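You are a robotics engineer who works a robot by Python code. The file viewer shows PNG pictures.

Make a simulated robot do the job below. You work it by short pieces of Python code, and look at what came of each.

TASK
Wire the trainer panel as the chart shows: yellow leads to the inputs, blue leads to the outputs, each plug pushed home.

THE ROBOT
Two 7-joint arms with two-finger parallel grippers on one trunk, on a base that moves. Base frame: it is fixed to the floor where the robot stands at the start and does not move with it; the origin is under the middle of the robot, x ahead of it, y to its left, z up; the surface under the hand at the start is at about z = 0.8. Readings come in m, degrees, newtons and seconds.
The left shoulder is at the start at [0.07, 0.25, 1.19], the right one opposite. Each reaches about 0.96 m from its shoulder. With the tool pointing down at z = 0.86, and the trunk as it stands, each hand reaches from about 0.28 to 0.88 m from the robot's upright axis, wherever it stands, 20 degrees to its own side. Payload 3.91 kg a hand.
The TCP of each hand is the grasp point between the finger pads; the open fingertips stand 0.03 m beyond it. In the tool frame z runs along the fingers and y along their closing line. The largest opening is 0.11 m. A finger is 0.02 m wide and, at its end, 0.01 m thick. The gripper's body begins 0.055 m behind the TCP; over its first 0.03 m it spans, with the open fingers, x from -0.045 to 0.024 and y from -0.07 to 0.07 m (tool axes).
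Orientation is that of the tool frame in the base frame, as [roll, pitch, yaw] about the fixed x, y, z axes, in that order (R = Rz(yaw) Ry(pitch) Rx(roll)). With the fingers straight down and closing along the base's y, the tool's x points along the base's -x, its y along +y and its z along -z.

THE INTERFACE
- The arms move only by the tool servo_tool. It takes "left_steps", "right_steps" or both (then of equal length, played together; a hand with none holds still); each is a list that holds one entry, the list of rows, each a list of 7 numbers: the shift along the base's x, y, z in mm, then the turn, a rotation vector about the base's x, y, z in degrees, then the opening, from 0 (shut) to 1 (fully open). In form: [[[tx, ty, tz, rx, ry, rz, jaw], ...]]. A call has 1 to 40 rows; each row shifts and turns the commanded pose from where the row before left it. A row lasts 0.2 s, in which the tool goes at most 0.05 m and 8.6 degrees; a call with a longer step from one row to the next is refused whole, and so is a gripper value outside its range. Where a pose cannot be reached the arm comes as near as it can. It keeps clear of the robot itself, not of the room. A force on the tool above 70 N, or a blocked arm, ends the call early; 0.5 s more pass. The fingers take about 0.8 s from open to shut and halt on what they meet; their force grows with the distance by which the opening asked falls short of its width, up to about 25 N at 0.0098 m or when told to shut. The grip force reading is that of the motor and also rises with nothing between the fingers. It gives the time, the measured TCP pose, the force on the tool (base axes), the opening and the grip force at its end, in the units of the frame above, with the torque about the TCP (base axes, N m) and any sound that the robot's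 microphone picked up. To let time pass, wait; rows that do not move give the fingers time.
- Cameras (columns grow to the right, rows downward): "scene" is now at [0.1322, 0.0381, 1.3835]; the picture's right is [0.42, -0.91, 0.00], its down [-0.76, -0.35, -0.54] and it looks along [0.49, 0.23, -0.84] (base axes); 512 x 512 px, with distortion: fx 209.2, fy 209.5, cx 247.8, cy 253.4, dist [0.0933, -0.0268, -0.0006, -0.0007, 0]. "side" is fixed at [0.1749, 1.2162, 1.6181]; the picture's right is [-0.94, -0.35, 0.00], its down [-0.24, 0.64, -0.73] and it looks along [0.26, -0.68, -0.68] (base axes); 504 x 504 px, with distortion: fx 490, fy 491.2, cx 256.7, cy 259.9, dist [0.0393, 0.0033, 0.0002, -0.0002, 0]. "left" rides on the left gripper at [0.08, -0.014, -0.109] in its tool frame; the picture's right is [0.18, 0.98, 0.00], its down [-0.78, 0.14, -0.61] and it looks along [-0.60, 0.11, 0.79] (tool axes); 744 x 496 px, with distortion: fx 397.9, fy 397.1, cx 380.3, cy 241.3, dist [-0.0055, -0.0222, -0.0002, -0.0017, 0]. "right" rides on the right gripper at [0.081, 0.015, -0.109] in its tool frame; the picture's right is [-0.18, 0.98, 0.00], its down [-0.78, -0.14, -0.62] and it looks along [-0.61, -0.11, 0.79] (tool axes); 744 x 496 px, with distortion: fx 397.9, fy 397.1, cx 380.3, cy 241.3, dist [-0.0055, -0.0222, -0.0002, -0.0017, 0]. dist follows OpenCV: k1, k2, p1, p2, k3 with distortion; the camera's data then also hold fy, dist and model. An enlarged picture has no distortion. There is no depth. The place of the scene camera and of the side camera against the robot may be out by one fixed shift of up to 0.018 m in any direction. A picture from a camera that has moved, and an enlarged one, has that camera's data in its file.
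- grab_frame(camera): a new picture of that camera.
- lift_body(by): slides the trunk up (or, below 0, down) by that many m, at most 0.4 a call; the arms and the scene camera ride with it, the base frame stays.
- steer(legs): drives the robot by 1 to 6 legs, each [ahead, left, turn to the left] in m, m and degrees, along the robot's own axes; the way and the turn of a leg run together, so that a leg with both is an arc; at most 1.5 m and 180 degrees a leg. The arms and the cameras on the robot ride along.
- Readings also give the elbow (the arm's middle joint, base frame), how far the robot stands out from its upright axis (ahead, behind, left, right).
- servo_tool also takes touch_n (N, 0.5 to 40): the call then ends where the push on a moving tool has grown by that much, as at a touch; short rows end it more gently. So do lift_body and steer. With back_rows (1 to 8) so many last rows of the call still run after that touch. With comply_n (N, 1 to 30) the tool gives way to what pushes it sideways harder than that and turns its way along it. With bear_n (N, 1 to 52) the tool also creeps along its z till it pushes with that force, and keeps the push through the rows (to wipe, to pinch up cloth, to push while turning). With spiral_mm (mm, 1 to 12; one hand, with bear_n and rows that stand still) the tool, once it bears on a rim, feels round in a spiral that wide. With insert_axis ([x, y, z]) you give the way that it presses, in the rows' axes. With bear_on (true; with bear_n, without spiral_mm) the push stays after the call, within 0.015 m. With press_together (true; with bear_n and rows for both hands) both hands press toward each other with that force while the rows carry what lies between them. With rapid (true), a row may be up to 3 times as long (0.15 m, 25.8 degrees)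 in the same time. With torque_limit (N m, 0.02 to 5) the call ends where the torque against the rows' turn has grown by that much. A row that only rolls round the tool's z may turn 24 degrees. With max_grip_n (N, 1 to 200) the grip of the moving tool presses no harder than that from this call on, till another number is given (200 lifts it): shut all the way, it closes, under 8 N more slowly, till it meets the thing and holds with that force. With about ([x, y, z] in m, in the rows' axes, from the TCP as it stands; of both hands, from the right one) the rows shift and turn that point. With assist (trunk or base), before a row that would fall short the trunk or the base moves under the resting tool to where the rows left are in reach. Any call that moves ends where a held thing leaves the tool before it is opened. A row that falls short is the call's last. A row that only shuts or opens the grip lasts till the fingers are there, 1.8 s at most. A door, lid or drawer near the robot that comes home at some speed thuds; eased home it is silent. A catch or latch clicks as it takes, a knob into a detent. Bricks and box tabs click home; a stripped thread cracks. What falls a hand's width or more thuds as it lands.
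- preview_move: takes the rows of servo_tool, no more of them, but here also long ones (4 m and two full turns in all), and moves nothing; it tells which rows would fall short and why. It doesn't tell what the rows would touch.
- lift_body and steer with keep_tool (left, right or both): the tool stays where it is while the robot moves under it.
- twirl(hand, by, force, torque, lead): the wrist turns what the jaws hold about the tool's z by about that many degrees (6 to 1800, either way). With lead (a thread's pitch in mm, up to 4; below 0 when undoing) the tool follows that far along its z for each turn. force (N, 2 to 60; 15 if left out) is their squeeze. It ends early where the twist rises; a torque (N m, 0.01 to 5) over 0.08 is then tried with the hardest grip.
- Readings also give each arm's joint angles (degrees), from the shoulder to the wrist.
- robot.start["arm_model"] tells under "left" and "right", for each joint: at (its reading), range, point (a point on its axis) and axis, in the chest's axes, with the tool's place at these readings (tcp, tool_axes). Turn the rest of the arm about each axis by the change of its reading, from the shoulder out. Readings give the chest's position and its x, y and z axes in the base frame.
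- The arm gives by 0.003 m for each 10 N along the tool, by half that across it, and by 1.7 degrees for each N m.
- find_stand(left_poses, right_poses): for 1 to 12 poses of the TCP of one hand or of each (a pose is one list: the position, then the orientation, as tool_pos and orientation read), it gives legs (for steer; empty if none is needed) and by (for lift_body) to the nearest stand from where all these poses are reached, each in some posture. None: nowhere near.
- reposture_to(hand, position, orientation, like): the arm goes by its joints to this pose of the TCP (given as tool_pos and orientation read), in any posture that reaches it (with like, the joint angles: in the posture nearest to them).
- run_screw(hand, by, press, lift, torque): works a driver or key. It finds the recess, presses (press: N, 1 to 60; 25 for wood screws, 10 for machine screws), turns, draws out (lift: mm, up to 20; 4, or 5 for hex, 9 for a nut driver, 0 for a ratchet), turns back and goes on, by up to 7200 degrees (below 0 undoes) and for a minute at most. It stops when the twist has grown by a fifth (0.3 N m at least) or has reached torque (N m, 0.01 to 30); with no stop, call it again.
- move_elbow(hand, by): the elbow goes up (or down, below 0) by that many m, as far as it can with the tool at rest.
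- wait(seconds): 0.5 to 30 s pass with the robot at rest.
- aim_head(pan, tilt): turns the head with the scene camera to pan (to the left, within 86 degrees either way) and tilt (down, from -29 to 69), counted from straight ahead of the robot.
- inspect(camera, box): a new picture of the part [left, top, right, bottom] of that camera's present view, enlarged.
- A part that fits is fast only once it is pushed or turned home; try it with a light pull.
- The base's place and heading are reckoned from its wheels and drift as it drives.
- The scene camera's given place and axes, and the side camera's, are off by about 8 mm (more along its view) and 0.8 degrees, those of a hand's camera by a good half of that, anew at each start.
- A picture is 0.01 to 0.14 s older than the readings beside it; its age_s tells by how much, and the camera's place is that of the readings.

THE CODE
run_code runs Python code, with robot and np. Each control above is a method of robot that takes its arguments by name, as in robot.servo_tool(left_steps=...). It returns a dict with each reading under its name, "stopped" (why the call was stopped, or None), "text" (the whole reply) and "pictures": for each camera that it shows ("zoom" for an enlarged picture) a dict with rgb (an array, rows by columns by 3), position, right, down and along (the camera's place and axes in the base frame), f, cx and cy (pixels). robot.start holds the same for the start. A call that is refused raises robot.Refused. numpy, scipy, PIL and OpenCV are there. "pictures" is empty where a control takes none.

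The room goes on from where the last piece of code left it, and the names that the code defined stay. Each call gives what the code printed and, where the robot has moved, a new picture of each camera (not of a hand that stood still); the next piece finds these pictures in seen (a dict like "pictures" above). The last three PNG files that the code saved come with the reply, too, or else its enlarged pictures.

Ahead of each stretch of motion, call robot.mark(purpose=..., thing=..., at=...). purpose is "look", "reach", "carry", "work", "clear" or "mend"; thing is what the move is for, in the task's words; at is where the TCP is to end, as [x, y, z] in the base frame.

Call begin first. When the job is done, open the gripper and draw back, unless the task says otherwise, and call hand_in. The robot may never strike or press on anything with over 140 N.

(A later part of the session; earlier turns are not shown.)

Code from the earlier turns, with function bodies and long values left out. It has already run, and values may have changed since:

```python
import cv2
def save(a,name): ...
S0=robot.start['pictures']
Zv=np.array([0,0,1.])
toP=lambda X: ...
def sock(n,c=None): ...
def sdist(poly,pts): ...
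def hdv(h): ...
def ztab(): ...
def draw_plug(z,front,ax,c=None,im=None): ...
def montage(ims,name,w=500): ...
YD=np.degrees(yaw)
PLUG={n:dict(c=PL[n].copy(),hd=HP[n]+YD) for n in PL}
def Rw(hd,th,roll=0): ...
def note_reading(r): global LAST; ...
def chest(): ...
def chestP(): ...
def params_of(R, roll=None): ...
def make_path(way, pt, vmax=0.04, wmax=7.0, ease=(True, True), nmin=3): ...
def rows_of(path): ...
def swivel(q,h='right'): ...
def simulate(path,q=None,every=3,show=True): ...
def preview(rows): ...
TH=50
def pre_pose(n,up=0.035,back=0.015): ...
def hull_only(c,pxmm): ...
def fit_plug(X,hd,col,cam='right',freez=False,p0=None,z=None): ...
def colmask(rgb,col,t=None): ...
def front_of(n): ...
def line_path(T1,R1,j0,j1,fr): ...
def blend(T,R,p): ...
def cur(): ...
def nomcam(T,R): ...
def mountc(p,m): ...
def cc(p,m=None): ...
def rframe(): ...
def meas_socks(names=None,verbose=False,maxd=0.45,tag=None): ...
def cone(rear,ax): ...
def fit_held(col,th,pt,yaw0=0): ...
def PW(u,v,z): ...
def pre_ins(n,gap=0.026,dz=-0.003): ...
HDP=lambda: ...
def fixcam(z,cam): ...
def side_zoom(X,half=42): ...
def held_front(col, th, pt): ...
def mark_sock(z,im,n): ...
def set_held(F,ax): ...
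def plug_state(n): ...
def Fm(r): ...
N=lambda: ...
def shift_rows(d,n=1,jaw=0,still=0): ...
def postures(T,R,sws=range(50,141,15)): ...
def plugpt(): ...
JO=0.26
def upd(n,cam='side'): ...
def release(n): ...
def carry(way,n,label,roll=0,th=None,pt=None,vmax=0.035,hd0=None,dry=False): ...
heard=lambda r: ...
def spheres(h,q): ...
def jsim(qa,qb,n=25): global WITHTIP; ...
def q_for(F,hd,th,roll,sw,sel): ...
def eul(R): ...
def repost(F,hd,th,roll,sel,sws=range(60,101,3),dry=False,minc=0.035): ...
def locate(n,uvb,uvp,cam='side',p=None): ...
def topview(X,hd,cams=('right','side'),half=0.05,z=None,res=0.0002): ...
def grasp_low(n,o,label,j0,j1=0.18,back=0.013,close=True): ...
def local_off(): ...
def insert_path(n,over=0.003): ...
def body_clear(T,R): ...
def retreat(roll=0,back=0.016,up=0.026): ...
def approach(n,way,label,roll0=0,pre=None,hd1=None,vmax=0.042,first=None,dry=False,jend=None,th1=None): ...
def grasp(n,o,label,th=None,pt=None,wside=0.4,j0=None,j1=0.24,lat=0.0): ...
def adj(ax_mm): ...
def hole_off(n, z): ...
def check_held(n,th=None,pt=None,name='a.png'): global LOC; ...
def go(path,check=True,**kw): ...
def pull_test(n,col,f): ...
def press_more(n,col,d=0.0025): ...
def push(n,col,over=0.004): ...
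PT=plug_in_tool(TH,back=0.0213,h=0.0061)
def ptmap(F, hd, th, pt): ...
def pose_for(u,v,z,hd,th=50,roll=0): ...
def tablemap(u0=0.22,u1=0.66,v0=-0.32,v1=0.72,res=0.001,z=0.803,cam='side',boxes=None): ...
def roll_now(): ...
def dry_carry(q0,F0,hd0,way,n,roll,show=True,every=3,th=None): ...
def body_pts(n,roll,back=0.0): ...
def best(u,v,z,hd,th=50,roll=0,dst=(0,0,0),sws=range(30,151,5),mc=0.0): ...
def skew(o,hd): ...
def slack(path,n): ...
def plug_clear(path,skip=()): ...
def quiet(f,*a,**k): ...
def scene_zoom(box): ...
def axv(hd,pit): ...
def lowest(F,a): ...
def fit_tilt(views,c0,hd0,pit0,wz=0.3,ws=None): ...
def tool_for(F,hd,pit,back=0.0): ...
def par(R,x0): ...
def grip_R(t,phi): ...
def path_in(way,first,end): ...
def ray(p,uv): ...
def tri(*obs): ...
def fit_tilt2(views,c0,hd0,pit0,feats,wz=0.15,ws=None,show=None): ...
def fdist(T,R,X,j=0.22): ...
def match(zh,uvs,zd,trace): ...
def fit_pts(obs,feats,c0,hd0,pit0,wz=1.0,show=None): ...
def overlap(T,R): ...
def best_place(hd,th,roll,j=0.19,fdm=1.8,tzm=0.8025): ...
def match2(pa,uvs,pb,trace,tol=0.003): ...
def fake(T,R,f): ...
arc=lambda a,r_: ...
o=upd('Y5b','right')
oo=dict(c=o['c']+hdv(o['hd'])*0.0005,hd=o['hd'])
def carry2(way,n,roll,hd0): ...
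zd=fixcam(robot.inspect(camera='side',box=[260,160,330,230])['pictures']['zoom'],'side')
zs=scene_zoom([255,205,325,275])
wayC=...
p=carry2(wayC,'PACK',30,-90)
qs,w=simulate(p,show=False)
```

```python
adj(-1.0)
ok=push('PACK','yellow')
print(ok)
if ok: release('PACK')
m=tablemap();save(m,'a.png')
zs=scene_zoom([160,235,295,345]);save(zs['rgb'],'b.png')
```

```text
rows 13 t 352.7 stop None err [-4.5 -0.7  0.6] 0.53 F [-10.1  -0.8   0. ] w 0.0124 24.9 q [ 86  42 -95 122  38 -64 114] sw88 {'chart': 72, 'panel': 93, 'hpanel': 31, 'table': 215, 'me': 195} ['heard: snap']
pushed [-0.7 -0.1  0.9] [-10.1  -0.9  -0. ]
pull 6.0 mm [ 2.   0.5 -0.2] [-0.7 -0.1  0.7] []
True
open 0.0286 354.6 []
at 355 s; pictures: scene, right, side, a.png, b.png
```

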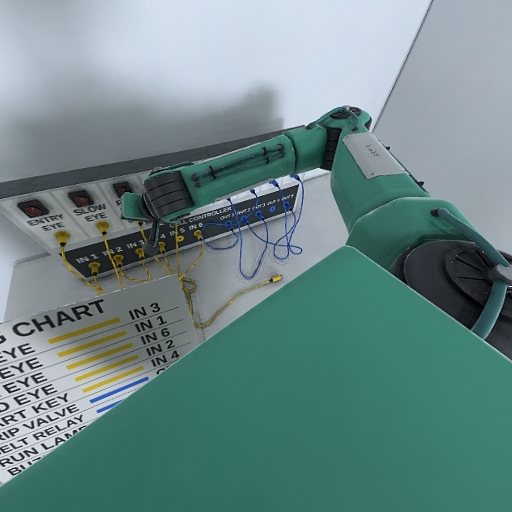

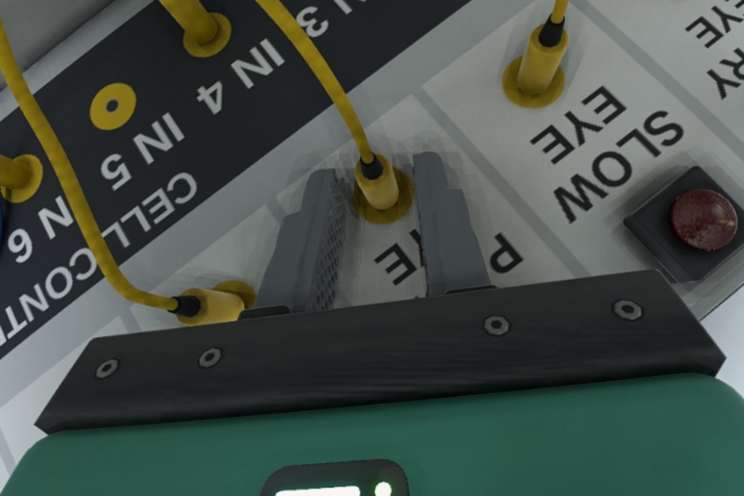

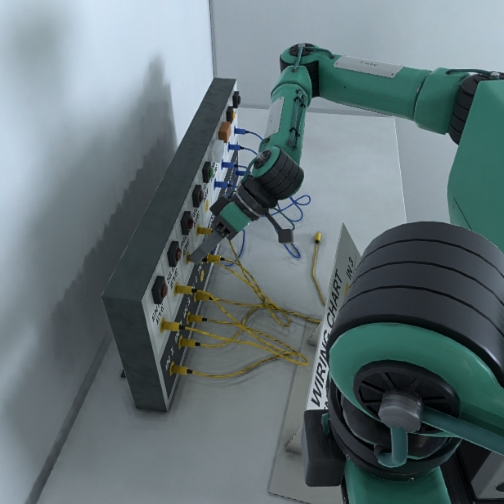

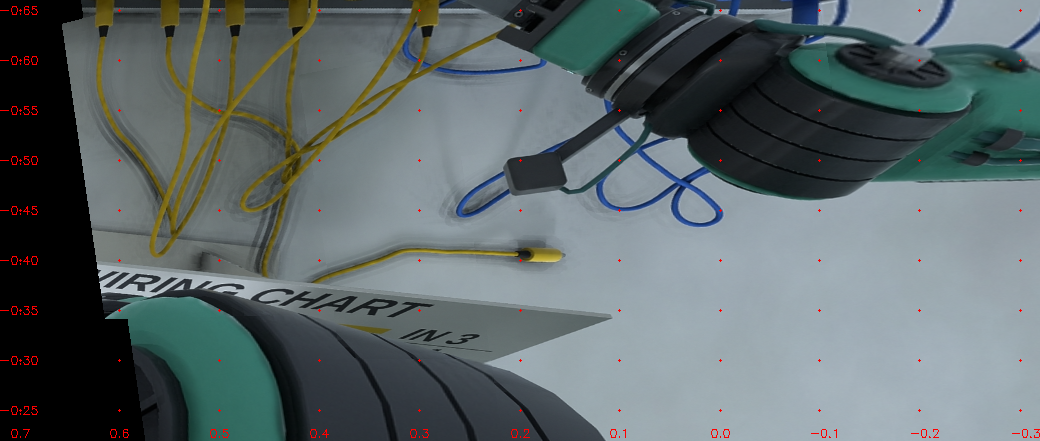

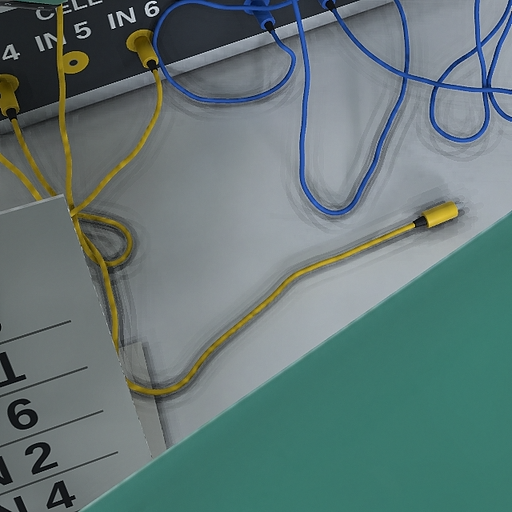

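```python
o=upd('Y2b','side');PLUG['Y2b']=dict(c=o['c'],hd=o['hd']);o=upd('Y2b','side');PLUG['Y2b']=dict(c=o['c'],hd=o['hd']);save(o['im'],'a.png')
for hd in (-76,-80,-85,258,262):
    o2=skew(o,hd);f=toP(o2['c']+hdv(o2['hd'])*0.014)
    for dz in (0,0.08,0.14,0.2):
        s=best(*f,hd,dst=(0,0,dz));print(hd,dz,s.split('|')[0] if s.strip().startswith('+') else 'no +')
```

```text
Y2b side [0.4052 0.186  0.8069] -93.6 med 0.34 moved [-3.7  1.5  0. ] 22.9
Y2b side [0.4058 0.186  0.8069] -90.0 med 0.3 moved [ 0.6 -0.   0. ] 3.6
-76 0  + sw55..55 mid ([98, 37, -145, 134, 63, -91, -170], 83) 
-76 0.08  + sw55..95 mid ([52, 51, -102, 125, 38, -112, 169], 83) 
-76 0.14  + sw55..150 mid ([34, 49, -87, 117, 25, -111, 160], 83) 
-76 0.2  + sw50..150 mid ([15, 43, -67, 108, 10, -108, 147], 83) 
-80 0  + sw55..60 mid ([95, 40, -140, 133, 65, -94, -170], 84) 
-80 0.08  + sw55..60 mid ([83, 38, -139, 124, 57, -92, -170], 84) 
-80 0.14  + sw55..105 mid ([41, 49, -94, 116, 32, -110, 167], 84) 
-80 0.2  + sw50..150 mid ([16, 43, -67, 107, 12, -110, 150], 84) 
-85 0  + sw55..70 mid ([91, 43, -134, 132, 66, -98, -170], 87) 
-85 0.08  + sw55..65 mid ([84, 38, -139, 123, 61, -91, -167], 87) 
-85 0.14  + sw50..105 mid ([72, 38, -133, 115, 54, -91, -170], 87) 
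-85 0.2  + sw50..150 mid ([17, 42, -67, 105, 16, -111, 154], 87) 
258 0  + sw50..85 mid ([87, 47, -126, 126, 75, -100, -163], 107) 
258 0.08  + sw50..85 mid ([76, 44, -125, 118, 68, -96, -164], 107) 
258 0.14  + sw50..85 mid ([69, 42, -124, 110, 63, -93, -165], 107) 
258 0.2  + sw50..115 mid ([62, 39, -123, 101, 60, -89, -167], 107) 
262 0  + sw50..85 mid ([87, 47, -127, 128, 73, -100, -165], 101) 
262 0.08  + sw50..80 mid ([81, 41, -132, 119, 68, -92, -164], 101) 
262 0.14  + sw50..80 mid ([73, 39, -131, 111, 63, -89, -165], 101) 
262 0.2  + sw50..120 mid ([58, 40, -118, 102, 54, -93, -171], 101)
at 355 s; pictures: a.png
```

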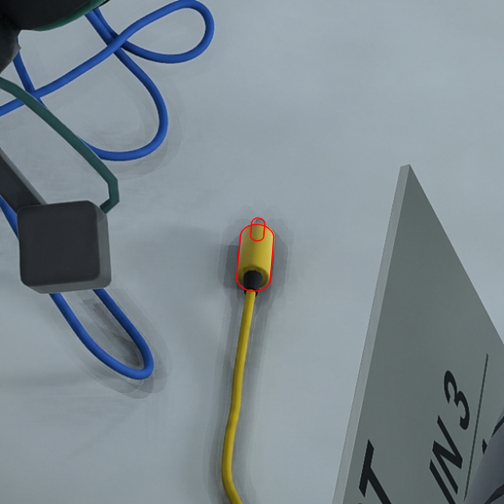

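```python
PLUG['Y2b']=dict(c=o['c'],hd=-93+YD)
o2=skew(PLUG['Y2b'],258);ax=hdv(o2['hd']);pre=o2['c']+ax*0.014-ax*0.012+Zv*0.03
wayA=[(0.588,0.41,1.025,22,20),(0.545,0.30,1.025,55,6),(0.465,0.215,0.98,110),(0.385,0.17,0.925,180),(0.39,0.17,0.875,235)]
kw=dict(roll0=30,first=(retreat(30,0.012,0.028),3,TH,29,JO),pre=pre,hd1=256)
p=approach('Y2b',wayA,'x',dry=True,**kw);qs,w=simulate(p,show=False);print(plug_clear(p,skip=('PACK',)))
wayC=[(0.398,0.175,0.858,242),(0.378,0.20,0.92,182),(0.455,0.225,0.975,112),(0.545,0.27,1.015,52,0),(0.595,0.312,1.005,18,4)]
qs2,pc=dry_carry(qs[-1],o2['c']+ax*0.014,258,wayC,'START',5,every=3);print(plug_clear(pc))
for roll in (-5,0,5,12,20):
    R=Rw(0,TH,roll);print('START',roll,plug_clear([(sock('START')-R@PT,R,0)]))
```

```text
0 [0.614 0.481 1.004] [ 86  42 -95 122  38 -65 114] sw88 e0.000 {'chart': 74, 'panel': 92, 'hpanel': 30, 'table': 212, 'me': 194}
3 [0.58  0.43  1.041] [ 93  52 -96 130  50 -59  97] sw86 e0.000 {'chart': 58, 'panel': 127, 'hpanel': 56, 'table': 254, 'me': 213}
6 [0.55  0.358 1.047] [  99   67 -100  134   67  -50   62] sw86 e0.000 {'chart': 139, 'panel': 141, 'hpanel': 67, 'table': 261, 'me': 225}
9 [0.533 0.288 1.048] [ 102   80 -102  133   88  -48   18] sw88 e0.000 {'chart': 185, 'panel': 142, 'hpanel': 68, 'table': 261, 'me': 251}
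12 [0.514 0.238 1.042] [ 102   87 -101  128  109  -53  -24] sw89 e0.000 {'chart': 235, 'panel': 128, 'hpanel': 67, 'table': 254, 'me': 256}
15 [0.493 0.204 1.022] [ 100   90 -103  123  121  -63  -56] sw88 e0.000 {'chart': 275, 'panel': 104, 'hpanel': 71, 'table': 234, 'me': 256}
18 [0.475 0.183 1.002] [  98   88 -104  119  127  -74  -79] sw86 e0.000 {'chart': 299, 'panel': 73, 'hpanel': 71, 'table': 213, 'me': 256}
21 [0.454 0.17  0.986] [  97   85 -106  116  127  -84  -96] sw84 e0.000 {'chart': 293, 'panel': 51, 'hpanel': 63, 'table': 197, 'me': 255}
24 [0.432 0.164 0.97 ] [  95   81 -107  117  123  -92 -110] sw82 e0.000 {'chart': 271, 'panel': 41, 'hpanel': 56, 'table': 181, 'me': 252}
27 [0.419 0.167 0.953] [  94   75 -108  118  118  -98 -122] sw80 e0.000 {'chart': 244, 'panel': 38, 'hpanel': 59, 'table': 164, 'me': 246}
30 [0.417 0.179 0.936] [  92   68 -110  120  111 -102 -134] sw79 e0.000 {'chart': 215, 'panel': 43, 'hpanel': 65, 'table': 147, 'me': 237}
33 [0.414 0.189 0.919] [  91   61 -111  122  102 -105 -144] sw78 e0.000 {'chart': 181, 'panel': 65, 'hpanel': 86, 'table': 130, 'me': 228}
36 [0.408 0.198 0.895] [  89   56 -114  126   91 -107 -154] sw77 e0.000 {'chart': 129, 'panel': 103, 'hpanel': 126, 'table': 107, 'me': 219}
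39 [0.411 0.215 0.864] [  86   49 -118  127   80 -106 -162] sw75 e0.000 {'chart': 94, 'panel': 127, 'hpanel': 157, 'table': 75, 'me': 208}
40 [0.412 0.216 0.86 ] [  85   49 -118  127   79 -106 -163] sw75 e0.000 {'chart': 92, 'panel': 126, 'hpanel': 160, 'table': 72, 'me': 207}
{'chart': 58, 'panel': 38, 'hpanel': 30, 'table': 72, 'me': 194, 'err': 0} 41
{'FEED': 20, 'BELT': 57, 'SLOW': 50, 'GRIP': 60}
0 [0.408 0.205 0.83 ] [  83   49 -121  126   74 -104 -165] sw74 e0.000 {'chart': 107, 'panel': 126, 'hpanel': 168, 'table': 42, 'me': 207}
3 [0.413 0.204 0.878] [  87   53 -115  126   86 -106 -158] sw76 e0.000 {'chart': 117, 'panel': 111, 'hpanel': 135, 'table': 89, 'me': 214}
6 [0.415 0.204 0.907] [  89   58 -111  123   99 -105 -146] sw78 e0.000 {'chart': 156, 'panel': 74, 'hpanel': 95, 'table': 119, 'me': 222}
9 [0.412 0.203 0.926] [  90   63 -109  121  108 -102 -134] sw79 e0.000 {'chart': 186, 'panel': 53, 'hpanel': 75, 'table': 138, 'me': 230}
12 [0.411 0.201 0.943] [  91   69 -107  120  116  -97 -122] sw80 e0.000 {'chart': 205, 'panel': 45, 'hpanel': 69, 'table': 154, 'me': 239}
15 [0.42  0.197 0.961] [  93   75 -106  119  122  -92 -111] sw82 e0.000 {'chart': 229, 'panel': 43, 'hpanel': 62, 'table': 172, 'me': 247}
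18 [0.44  0.193 0.977] [  94   81 -105  118  126  -85  -99] sw83 e0.000 {'chart': 259, 'panel': 49, 'hpanel': 64, 'table': 188, 'me': 252}
21 [0.46  0.193 0.992] [  96   86 -104  119  127  -76  -85] sw85 e0.000 {'chart': 283, 'panel': 66, 'hpanel': 77, 'table': 203, 'me': 255}
24 [0.477 0.199 1.008] [  97   90 -102  123  123  -66  -67] sw87 e0.000 {'chart': 282, 'panel': 95, 'hpanel': 78, 'table': 219, 'me': 256}
27 [0.496 0.213 1.026] [  98   91 -101  128  114  -56  -42] sw89 e0.000 {'chart': 258, 'panel': 124, 'hpanel': 78, 'table': 237, 'me': 257}
30 [0.517 0.235 1.037] [  99   89 -100  133   94  -50   -7] sw89 e0.000 {'chart': 225, 'panel': 147, 'hpanel': 78, 'table': 249, 'me': 256}
33 [0.539 0.265 1.037] [  99   81 -100  136   70  -53   34] sw88 e0.000 {'chart': 189, 'panel': 155, 'hpanel': 76, 'table': 248, 'me': 252}
36 [0.564 0.3   1.028] [  97   69 -100  136   54  -64   69] sw86 e0.000 {'chart': 159, 'panel': 146, 'hpanel': 70, 'table': 241, 'me': 232}
39 [0.586 0.324 1.008] [  94   59 -100  132   46  -76   91] sw85 e0.000 {'chart': 109, 'panel': 125, 'hpanel': 58, 'table': 220, 'me': 223}
40 [0.589 0.326 1.005] [  93   58 -100  132   46  -77   93] sw84 e0.000 {'chart': 106, 'panel': 123, 'hpanel': 55, 'table': 218, 'me': 222}
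{'chart': 106, 'panel': 43, 'hpanel': 55, 'table': 42, 'me': 207, 'err': 0} 41
{'FEED': 50, 'BELT': 62, 'GRIP': 38}
START -5 {'FEED': 50, 'GRIP': 50}
START 0 {'FEED': 50, 'GRIP': 50}
START 5 {'FEED': 50, 'GRIP': 50}
START 12 {'FEED': 50, 'GRIP': 48}
START 20 {'FEED': 50, 'GRIP': 40}
at 355 s; pictures: none, as the robot has not moved
```

```python
wayA=[(0.588,0.41,1.025,22,20),(0.543,0.30,1.025,55,6),(0.455,0.215,0.98,110),(0.37,0.17,0.925,180),(0.385,0.17,0.875,235)]
p=quiet(approach,'Y2b',wayA,'x',dry=True,**kw);qs,w=simulate(p,show=False);assert w['panel']>42
r=approach('Y2b',wayA,'other plug of the IN 4 lead',**kw)
o=upd('Y2b','right')
save(np.hstack([topview(o['c'],o['hd'],cams=('right',))[:496],o['im'][:496]]),'a.png')
```

```text
{'chart': 58, 'panel': 53, 'hpanel': 30, 'table': 72, 'me': 194, 'err': 0} 41
rows 40 t 363.0 stop None err [ 0.3 -0.9  0.8] 0.27 F [ 0.3  0.5 -0.5] w 0.0286 0.1 q [  88   48 -121  128   79 -104 -162] sw73 {'chart': 92, 'panel': 126, 'hpanel': 162, 'table': 72, 'me': 206} []
Y2b right [0.4042 0.1856 0.8069] -94.7 med 0.37 moved [-1.5 -0.5  0. ] -1.7
at 363 s; pictures: scene, right, side, a.png
```

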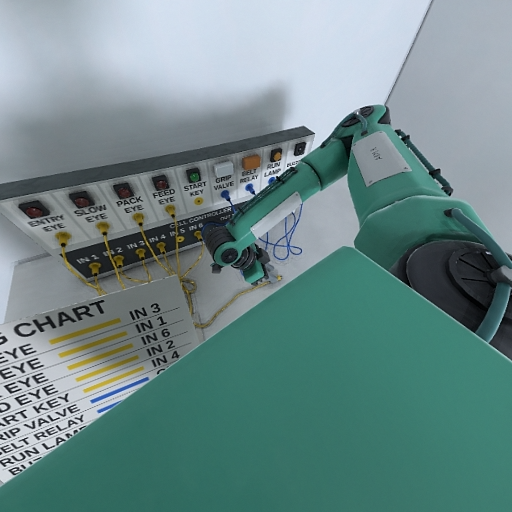

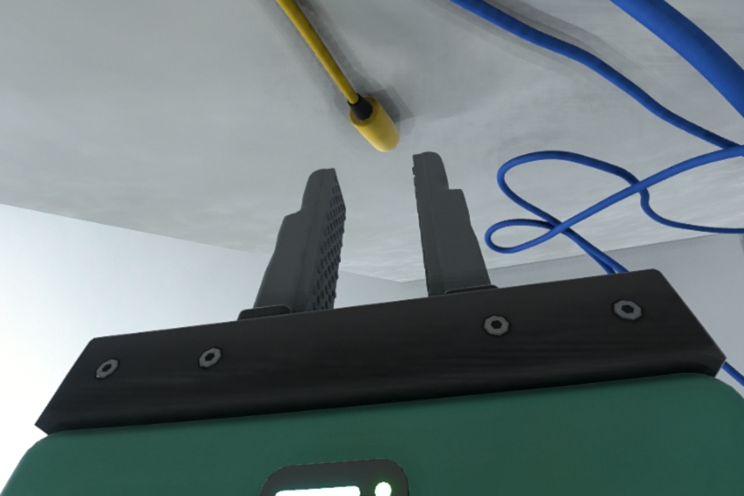

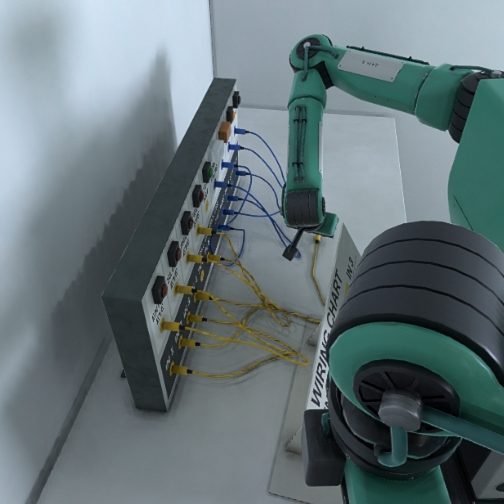

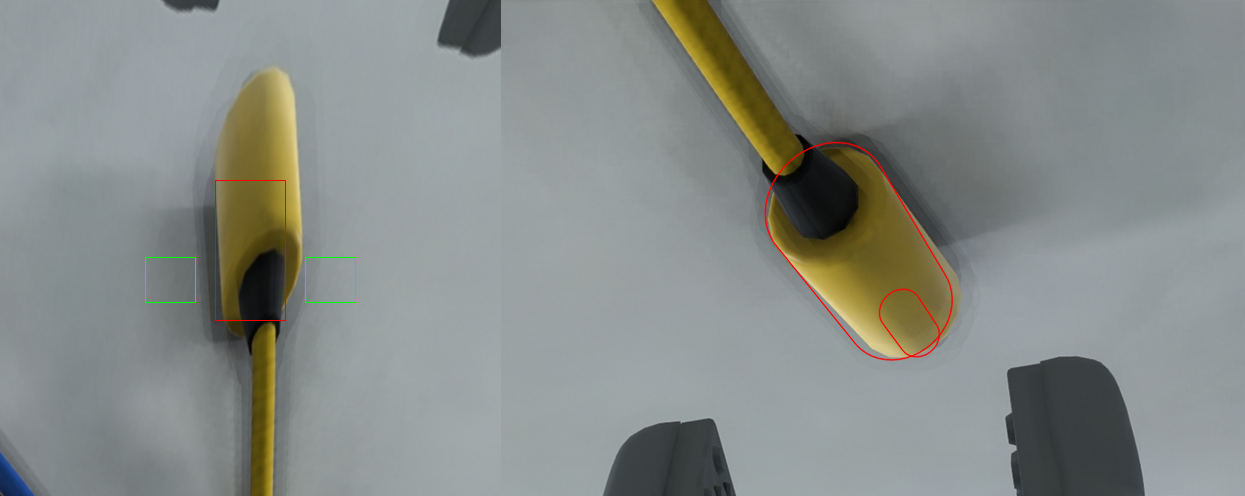

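```python
zz=o['z'];ofs=np.array([501,0])
pts=np.array([(768,208),(772,234),(815,285),(858,334),(880,353),(905,358),(935,345),(955,322),(959,295),(948,265),(915,212),(882,165),(862,151),(842,149)])-ofs
t8=fit_pts([(zz,pts,1.0)],[(zz,0.038,np.array([785,160.])-ofs,0.5)],o['c'],266,0.5,wz=0.8,show=[zz]);save(t8['im'],'a.png')
cc8=toP(t8['F']-t8['a']*0.014);print(cc8)
assert np.linalg.norm(cc8[:2]-toP(o['c'])[:2])<0.003
oo=dict(c=PW(cc8[0],cc8[1],0.8069),hd=t8['hd']+YD);o2=skew(oo,261)
R1=Rw(261,TH);T1=o2['c']+hdv(o2['hd'])*0.014-R1@PT
qs,w=simulate(line_path(T1,R1,JO,JO,[0.3,0.6,1]),show=False);print(qs[-1].round(0),w);assert qs[-1][6]>-169.5 and w['err']<1
PLUG['Y2b']=dict(o2)
r=grasp('Y2b',o2,'other plug of the IN 4 lead')
wayC=[(0.398,0.175,0.858,244),(0.37,0.205,0.92,182),(0.45,0.23,0.975,112),(0.545,0.272,1.015,52,0),(0.595,0.312,1.005,18,2)]
p=carry(wayC,'START','x',roll=3,hd0=261,dry=True);print(plug_clear(p),slack(p,'IN4').max())
```

```text
front [0.4043 0.1715 0.8068] hd 267.0 pitch 1.4 med 0.08 low -0.1
[0.405  0.1855 0.8072]
[  85.   48. -125.  127.   72. -101. -165.] {'chart': 93, 'panel': 123, 'hpanel': 160, 'table': 42, 'me': 201, 'err': 0}
rows 7 t 364.7 stop None err [-0.6 -0.1  0.1] 0.2 F [ 0.4 -0.6  0.5] w 0.0125 24.9 q [  85   48 -125  128   72 -102 -165] sw71 {'chart': 101, 'panel': 124, 'hpanel': 176, 'table': 41, 'me': 197} []
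in tool [-0.0729  0.3591 -0.2736]
front up 0.35 score 47
0 [0.407 0.204 0.83 ] [  85   48 -124  127   72 -102 -165] sw71 e0.000 {'chart': 102, 'panel': 123, 'hpanel': 173, 'table': 41, 'me': 201}
3 [0.412 0.205 0.876] [  89   52 -119  126   85 -104 -159] sw74 e0.000 {'chart': 111, 'panel': 118, 'hpanel': 142, 'table': 87, 'me': 212}
6 [0.412 0.206 0.906] [  91   56 -115  123   98 -104 -148] sw76 e0.000 {'chart': 147, 'panel': 80, 'hpanel': 102, 'table': 117, 'me': 219}
9 [0.406 0.207 0.925] [  92   61 -113  122  108 -101 -135] sw77 e0.000 {'chart': 178, 'panel': 61, 'hpanel': 82, 'table': 136, 'me': 227}
12 [0.403 0.206 0.941] [  93   68 -111  121  115  -96 -123] sw79 e0.000 {'chart': 196, 'panel': 53, 'hpanel': 77, 'table': 152, 'me': 237}
15 [0.411 0.203 0.959] [  95   75 -110  121  121  -90 -112] sw80 e0.000 {'chart': 219, 'panel': 50, 'hpanel': 69, 'table': 170, 'me': 246}
18 [0.431 0.199 0.975] [  97   80 -108  120  125  -84 -100] sw82 e0.000 {'chart': 248, 'panel': 54, 'hpanel': 70, 'table': 187, 'me': 252}
21 [0.453 0.198 0.991] [  98   85 -107  120  126  -76  -86] sw84 e0.000 {'chart': 274, 'panel': 70, 'hpanel': 82, 'table': 202, 'me': 255}
24 [0.472 0.203 1.007] [ 100   90 -106  123  123  -66  -67] sw86 e0.000 {'chart': 277, 'panel': 97, 'hpanel': 82, 'table': 218, 'me': 256}
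27 [0.493 0.216 1.025] [ 101   91 -104  128  114  -56  -43] sw88 e0.000 {'chart': 255, 'panel': 125, 'hpanel': 81, 'table': 236, 'me': 257}
30 [0.516 0.236 1.037] [ 102   89 -103  133   94  -49   -8] sw89 e0.000 {'chart': 224, 'panel': 147, 'hpanel': 78, 'table': 249, 'me': 256}
33 [0.539 0.265 1.037] [ 102   81 -104  137   69  -52   34] sw87 e0.000 {'chart': 188, 'panel': 156, 'hpanel': 77, 'table': 248, 'me': 252}
36 [0.563 0.3   1.029] [  99   68 -103  136   53  -65   70] sw84 e0.000 {'chart': 158, 'panel': 148, 'hpanel': 71, 'table': 240, 'me': 231}
39 [0.586 0.324 1.008] [  96   57 -103  132   46  -77   92] sw83 e0.000 {'chart': 108, 'panel': 126, 'hpanel': 58, 'table': 220, 'me': 221}
40 [0.589 0.326 1.005] [  95   56 -103  131   46  -78   94] sw83 e0.000 {'chart': 105, 'panel': 123, 'hpanel': 55, 'table': 217, 'me': 219}
{'chart': 102, 'panel': 50, 'hpanel': 55, 'table': 41, 'me': 201, 'err': 0} 41
{'FEED': 51, 'BELT': 66, 'GRIP': 38} 0.34
at 365 s; pictures: scene, right, side, a.png
```

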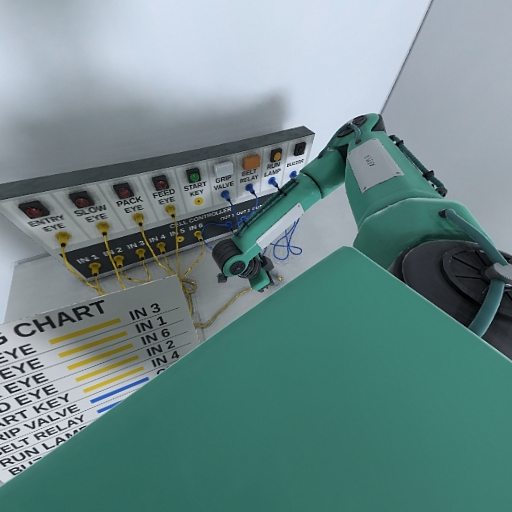

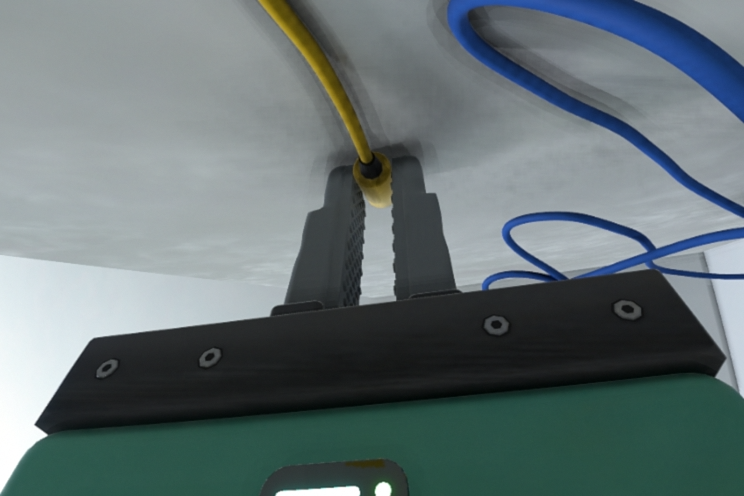

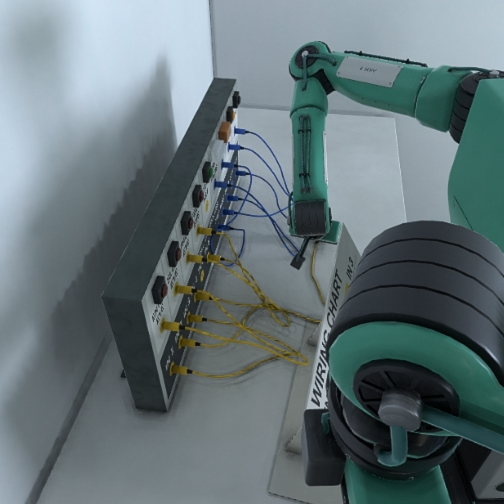

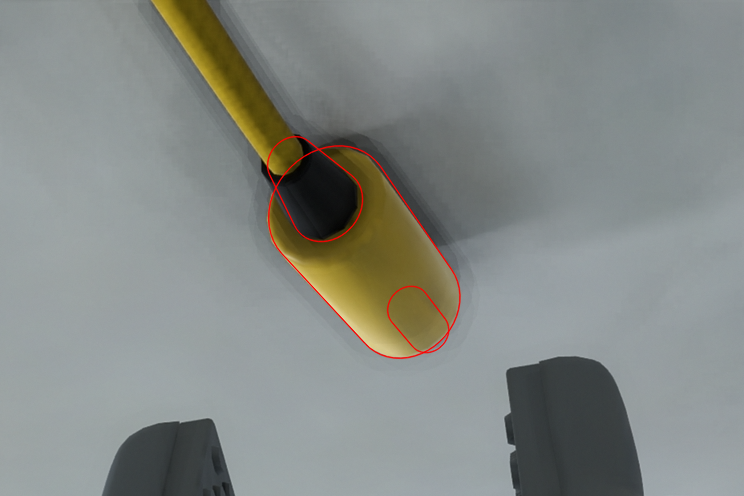

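```python
r=carry(wayC,'START','yellow plug to START KEY',roll=3,hd0=261)
check_held('START')
```

```text
{'chart': 102, 'panel': 50, 'hpanel': 55, 'table': 41, 'me': 201, 'err': 0} 41
rows 40 t 373.1 stop None err [ 1.   0.2 -0.3] 0.25 F [-0.7 -0.7 -0.9] w 0.0125 25.2 q [  96   57 -104  132   46  -78   94] sw83 {'chart': 106, 'panel': 125, 'hpanel': 58, 'table': 217, 'me': 220} []
sockets []
front up 0.05 (at grasp 0.35) score 148
plug (array([-25.4322,   0.2884,  -3.0412]), array([1.    , 0.0014, 0.0031]))
hole [ 0.  -0.3  0.6] 0.89 0.47
at 373 s; pictures: scene, right, side, a.png
```

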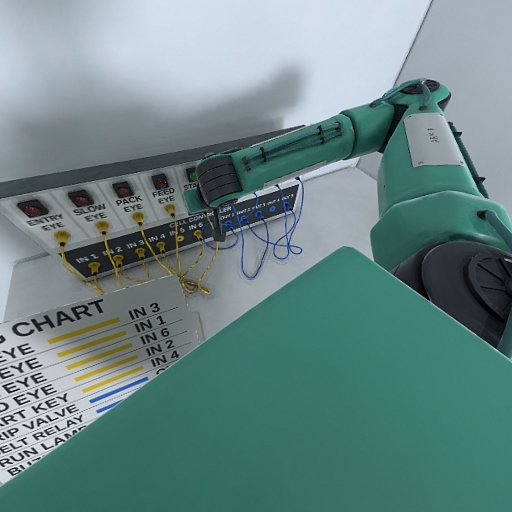

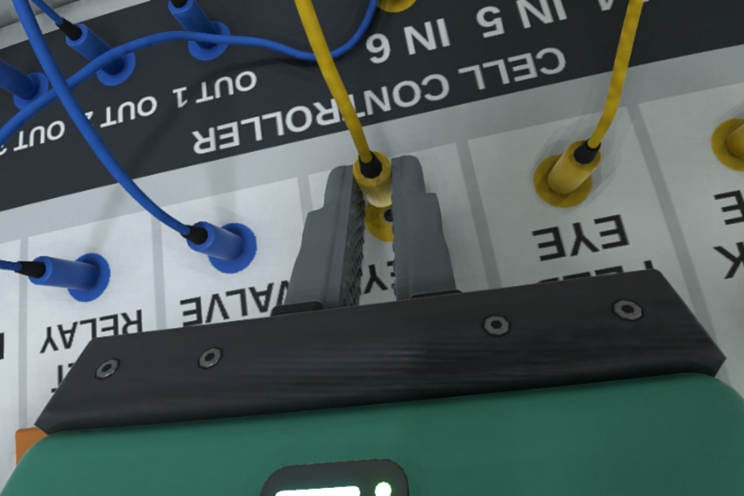

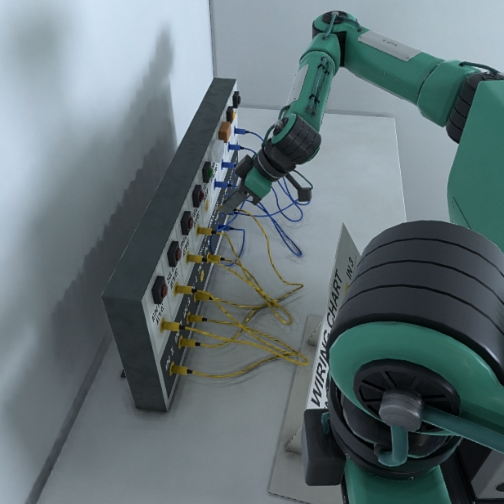

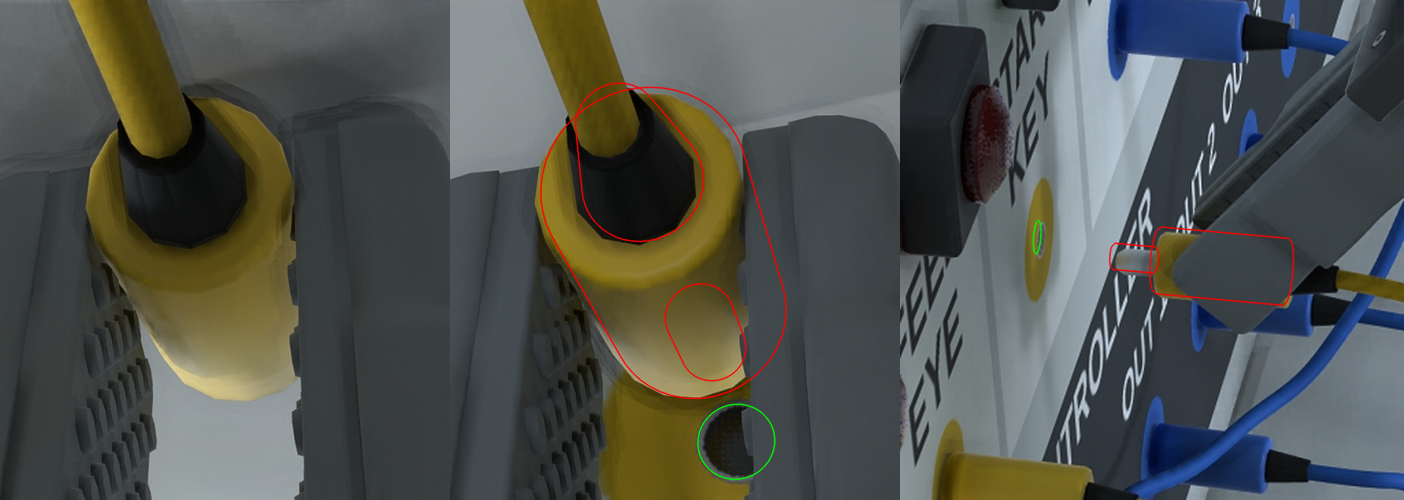

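```python
adj(-0.8)
ok=push('START','yellow')
print(ok)
if ok: release('START')
```

```text
rows 12 t 376.1 stop None err [-4.5 -0.1  1.2] 0.97 F [-10.8   0.8  -1.6] w 0.013 25.2 q [  96   56 -103  127   49  -75   90] sw83 {'chart': 122, 'panel': 102, 'hpanel': 31, 'table': 224, 'me': 219} ['heard: snap']
pushed [-0.8  0.9  1.3] [-10.8   0.8  -1.6]
pull 6.2 mm [ 4.1  2.7 -0.7] [-0.8  0.7  1.2] []
True
open 0.0287 378.6 []
at 379 s; pictures: scene, right, side
```

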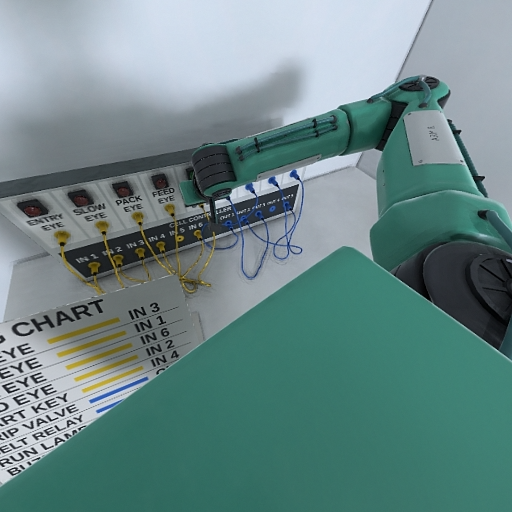

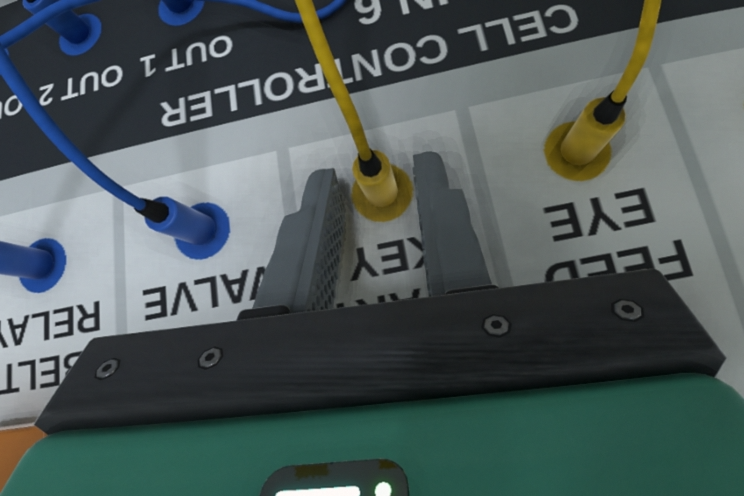

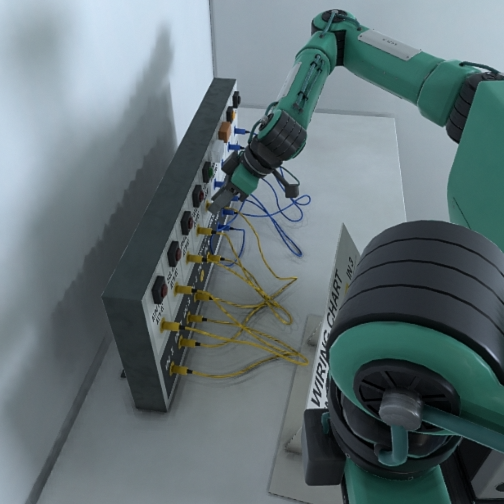

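```python
W_=[(plugpt(),0,TH,3,JO),(retreat(3,0.018,0.026),0,TH,3,JO),(PW(0.58,0.285,1.04),14,TH,0,0.4),(PW(0.535,0.13,1.06),32,TH,0,0.8),(PW(0.45,-0.07,1.06),40,TH,0,1.0)]
p=make_path(W_,PT,vmax=0.042);qs,w=simulate(p,show=False);print(w,len(p),plug_clear(p,skip=('START',)),np.max([q[3] for q in qs]))
assert w['err']<1 and w['hpanel']>25
robot.mark(purpose='clear',thing='draw back from the wired panel',at=list(p[-1][0]))
r=go(p)
def seat_views(names,half=17):
    ims=[]
    for n in names:
        z=side_zoom(sock(n)-N()*0.012,half);im=draw_plug(z,sock(n),N());im=cv2.resize(im,(300,300),interpolation=cv2.INTER_AREA)
        cv2.putText(im,n,(5,20),0,0.7,(255,255,255),2);ims.append(im)
    return ims
U=seat_views(['ENTRY','SLOW','PACK','FEED','START']);L=seat_views(['IN1','IN2','IN3','IN4','IN6'])
save(np.vstack([np.hstack(U),np.hstack(L)]),'a.png')
U=seat_views(['GRIP','BELT','LAMP','BUZZER'],14);L=seat_views(['OUT1','OUT2','OUT3','OUT5'],14)
save(np.vstack([np.hstack(U),np.hstack(L)]),'b.png')
z=robot.inspect(camera='scene',box=[10,120,330,340])['pictures']['zoom'];save(z['rgb'],'c.png')
```

```text
{'chart': 109, 'panel': 100, 'hpanel': 29, 'table': 223, 'me': 217, 'err': 0} 16 {'FEED': 49, 'GRIP': 51} 140.25773164584416
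rows 15 t 382.7 stop None err [-0.3 -1.9 -2.8] 0.13 F [ 0.4 -0.7  0.3] w 0.1093 0.0 q [112 126 -92 114 111 -80 -41] sw110 {'chart': 359, 'panel': 313, 'hpanel': 233, 'table': 236, 'me': 220} []
at 383 s; pictures: scene, right, side, a.png, b.png, c.png
```

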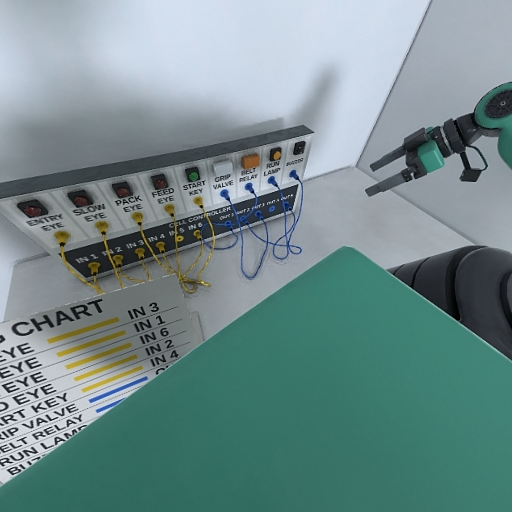

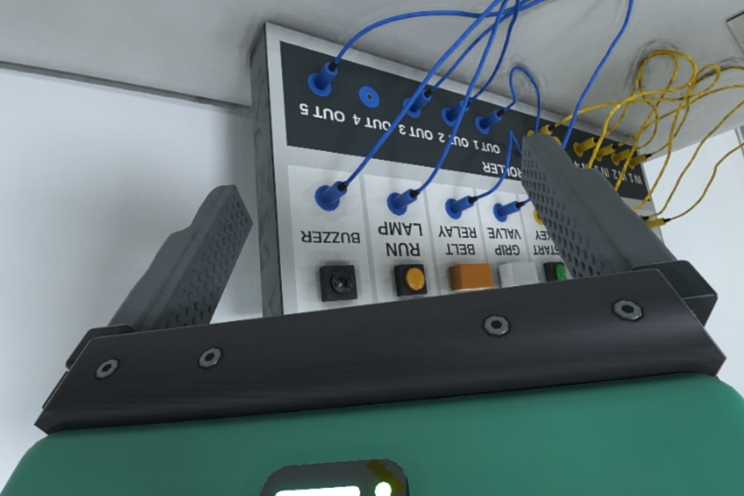

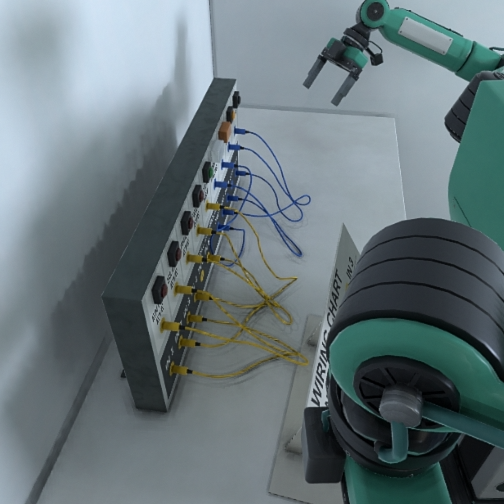

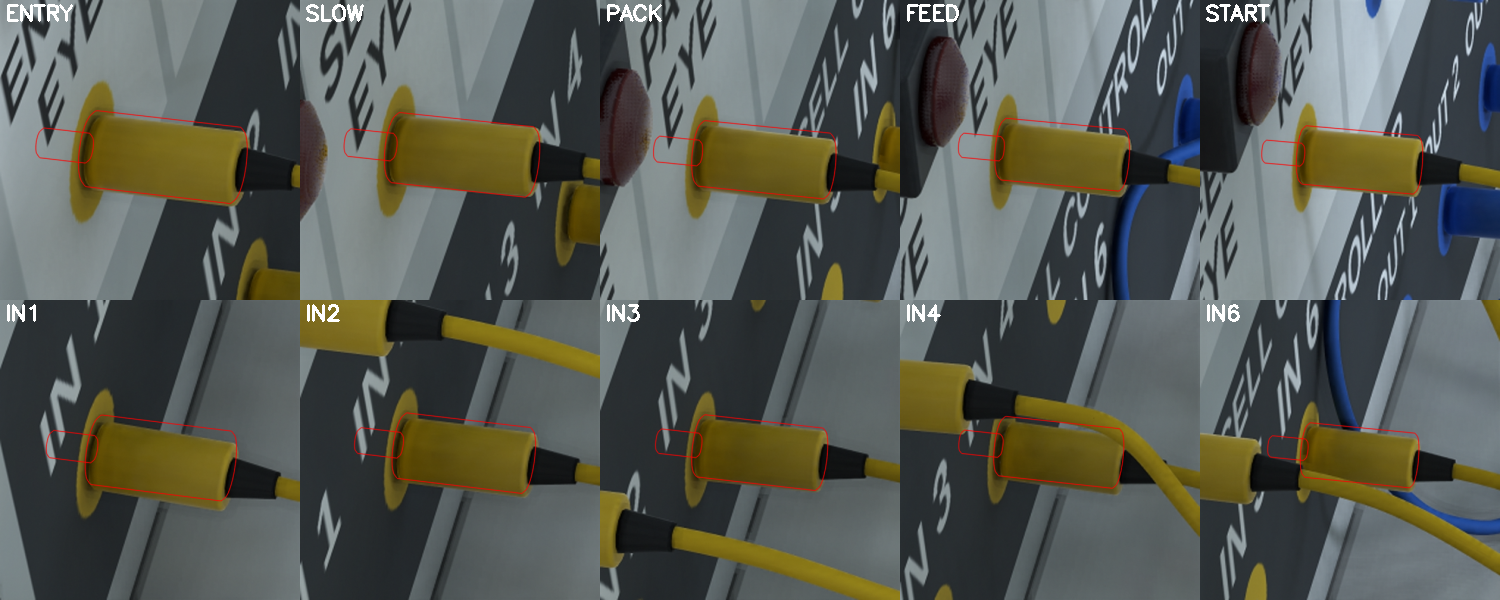

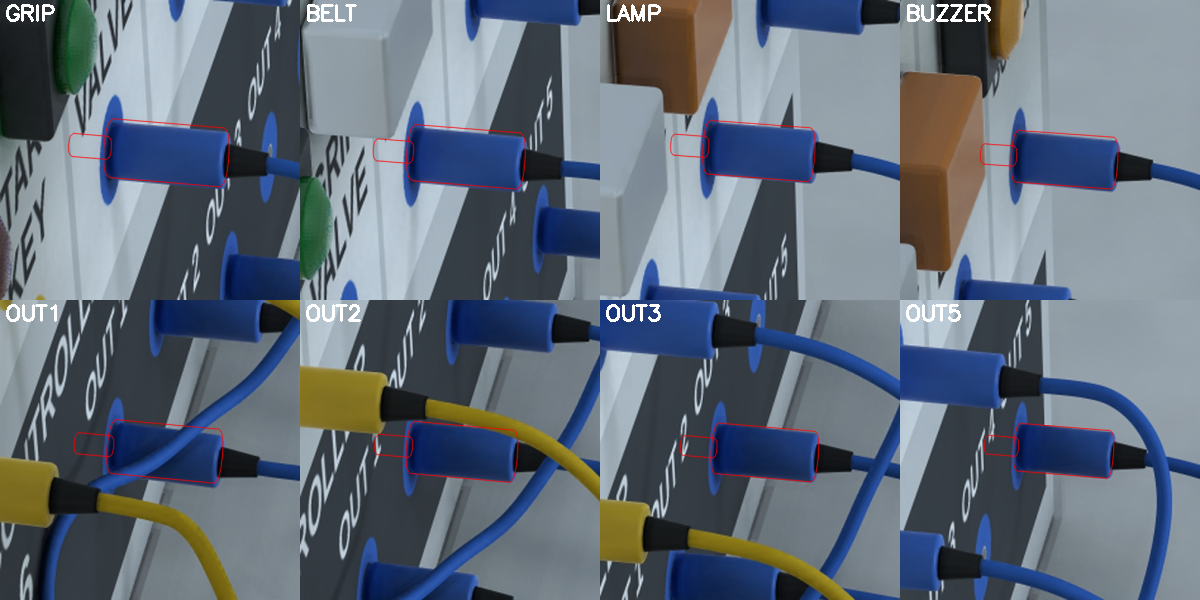

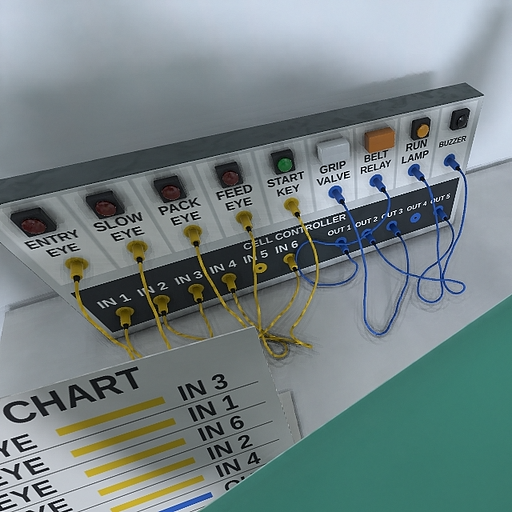

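```python
ims=[side_zoom(sock(n)-N()*0.006,12)['rgb'][:500] for n in ('IN1','IN2','ENTRY')]
save(np.hstack(ims),'a.png')
z=robot.inspect(camera='scene',box=[0,270,230,500])['pictures']['zoom'];save(z['rgb'],'b.png')
s0=S0['scene']['rgb'];save(cv2.resize(s0,None,fx=2,fy=2,interpolation=cv2.INTER_CUBIC),'c.png')
```

```text
at 383 s; pictures: a.png, b.png, c.png
```

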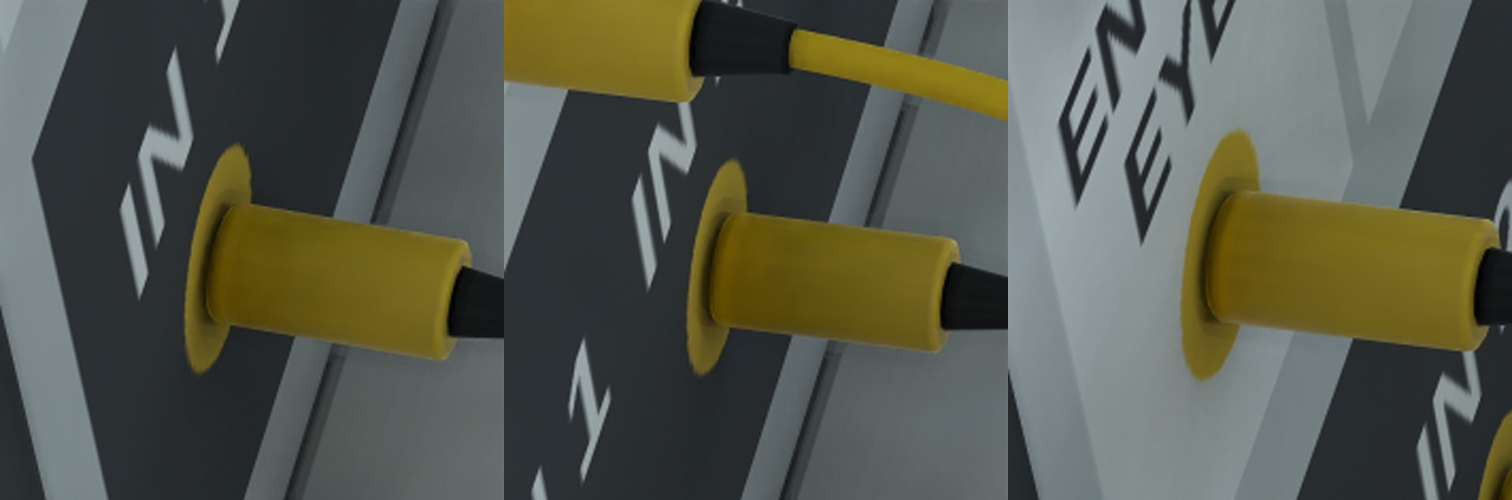

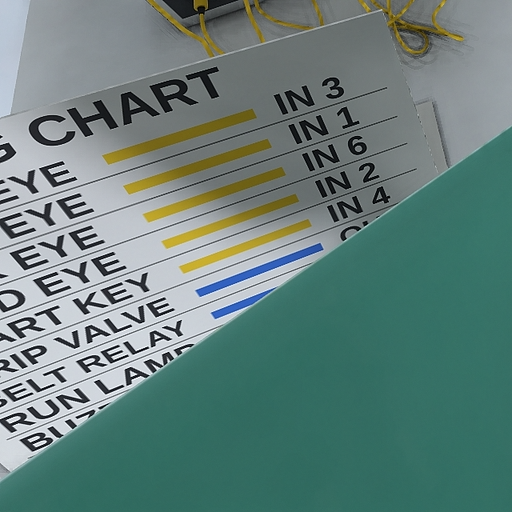

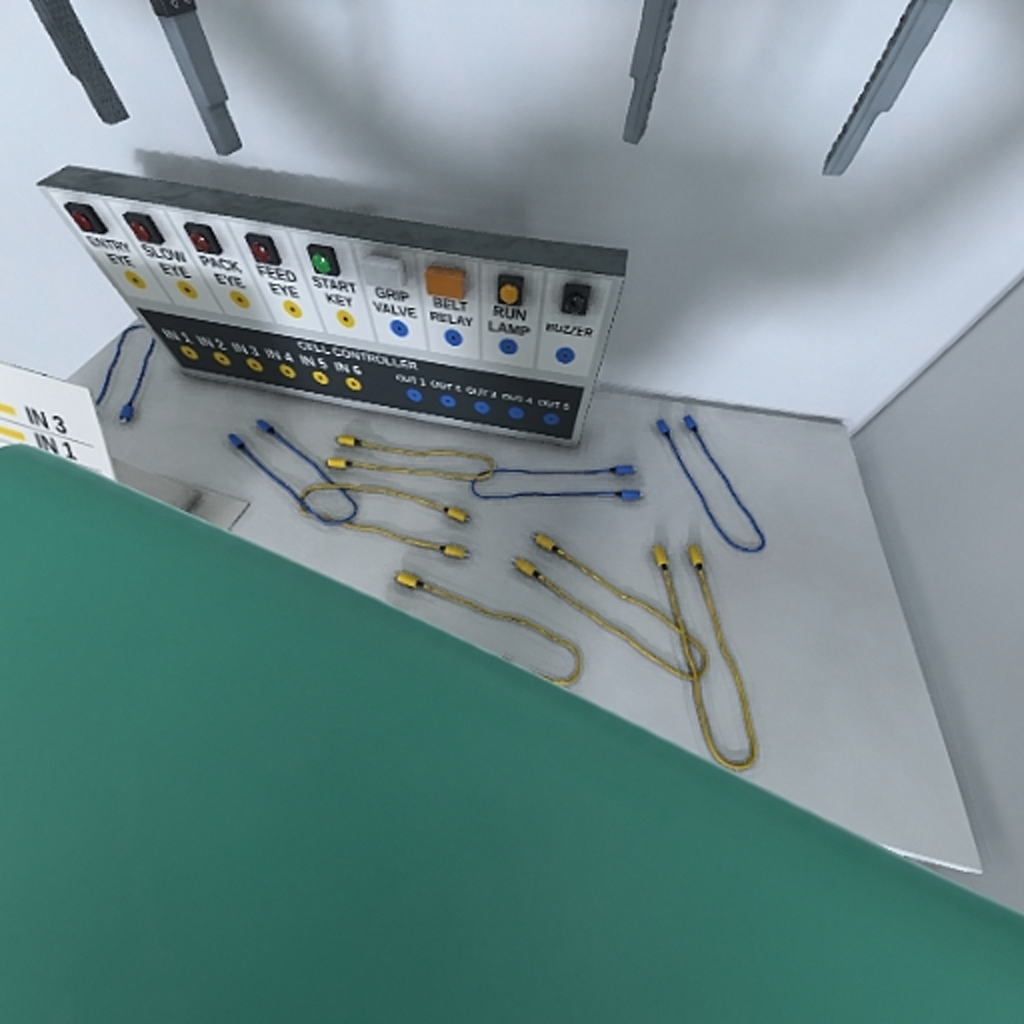

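Request:
hand_in()

```text
Handed in.
```

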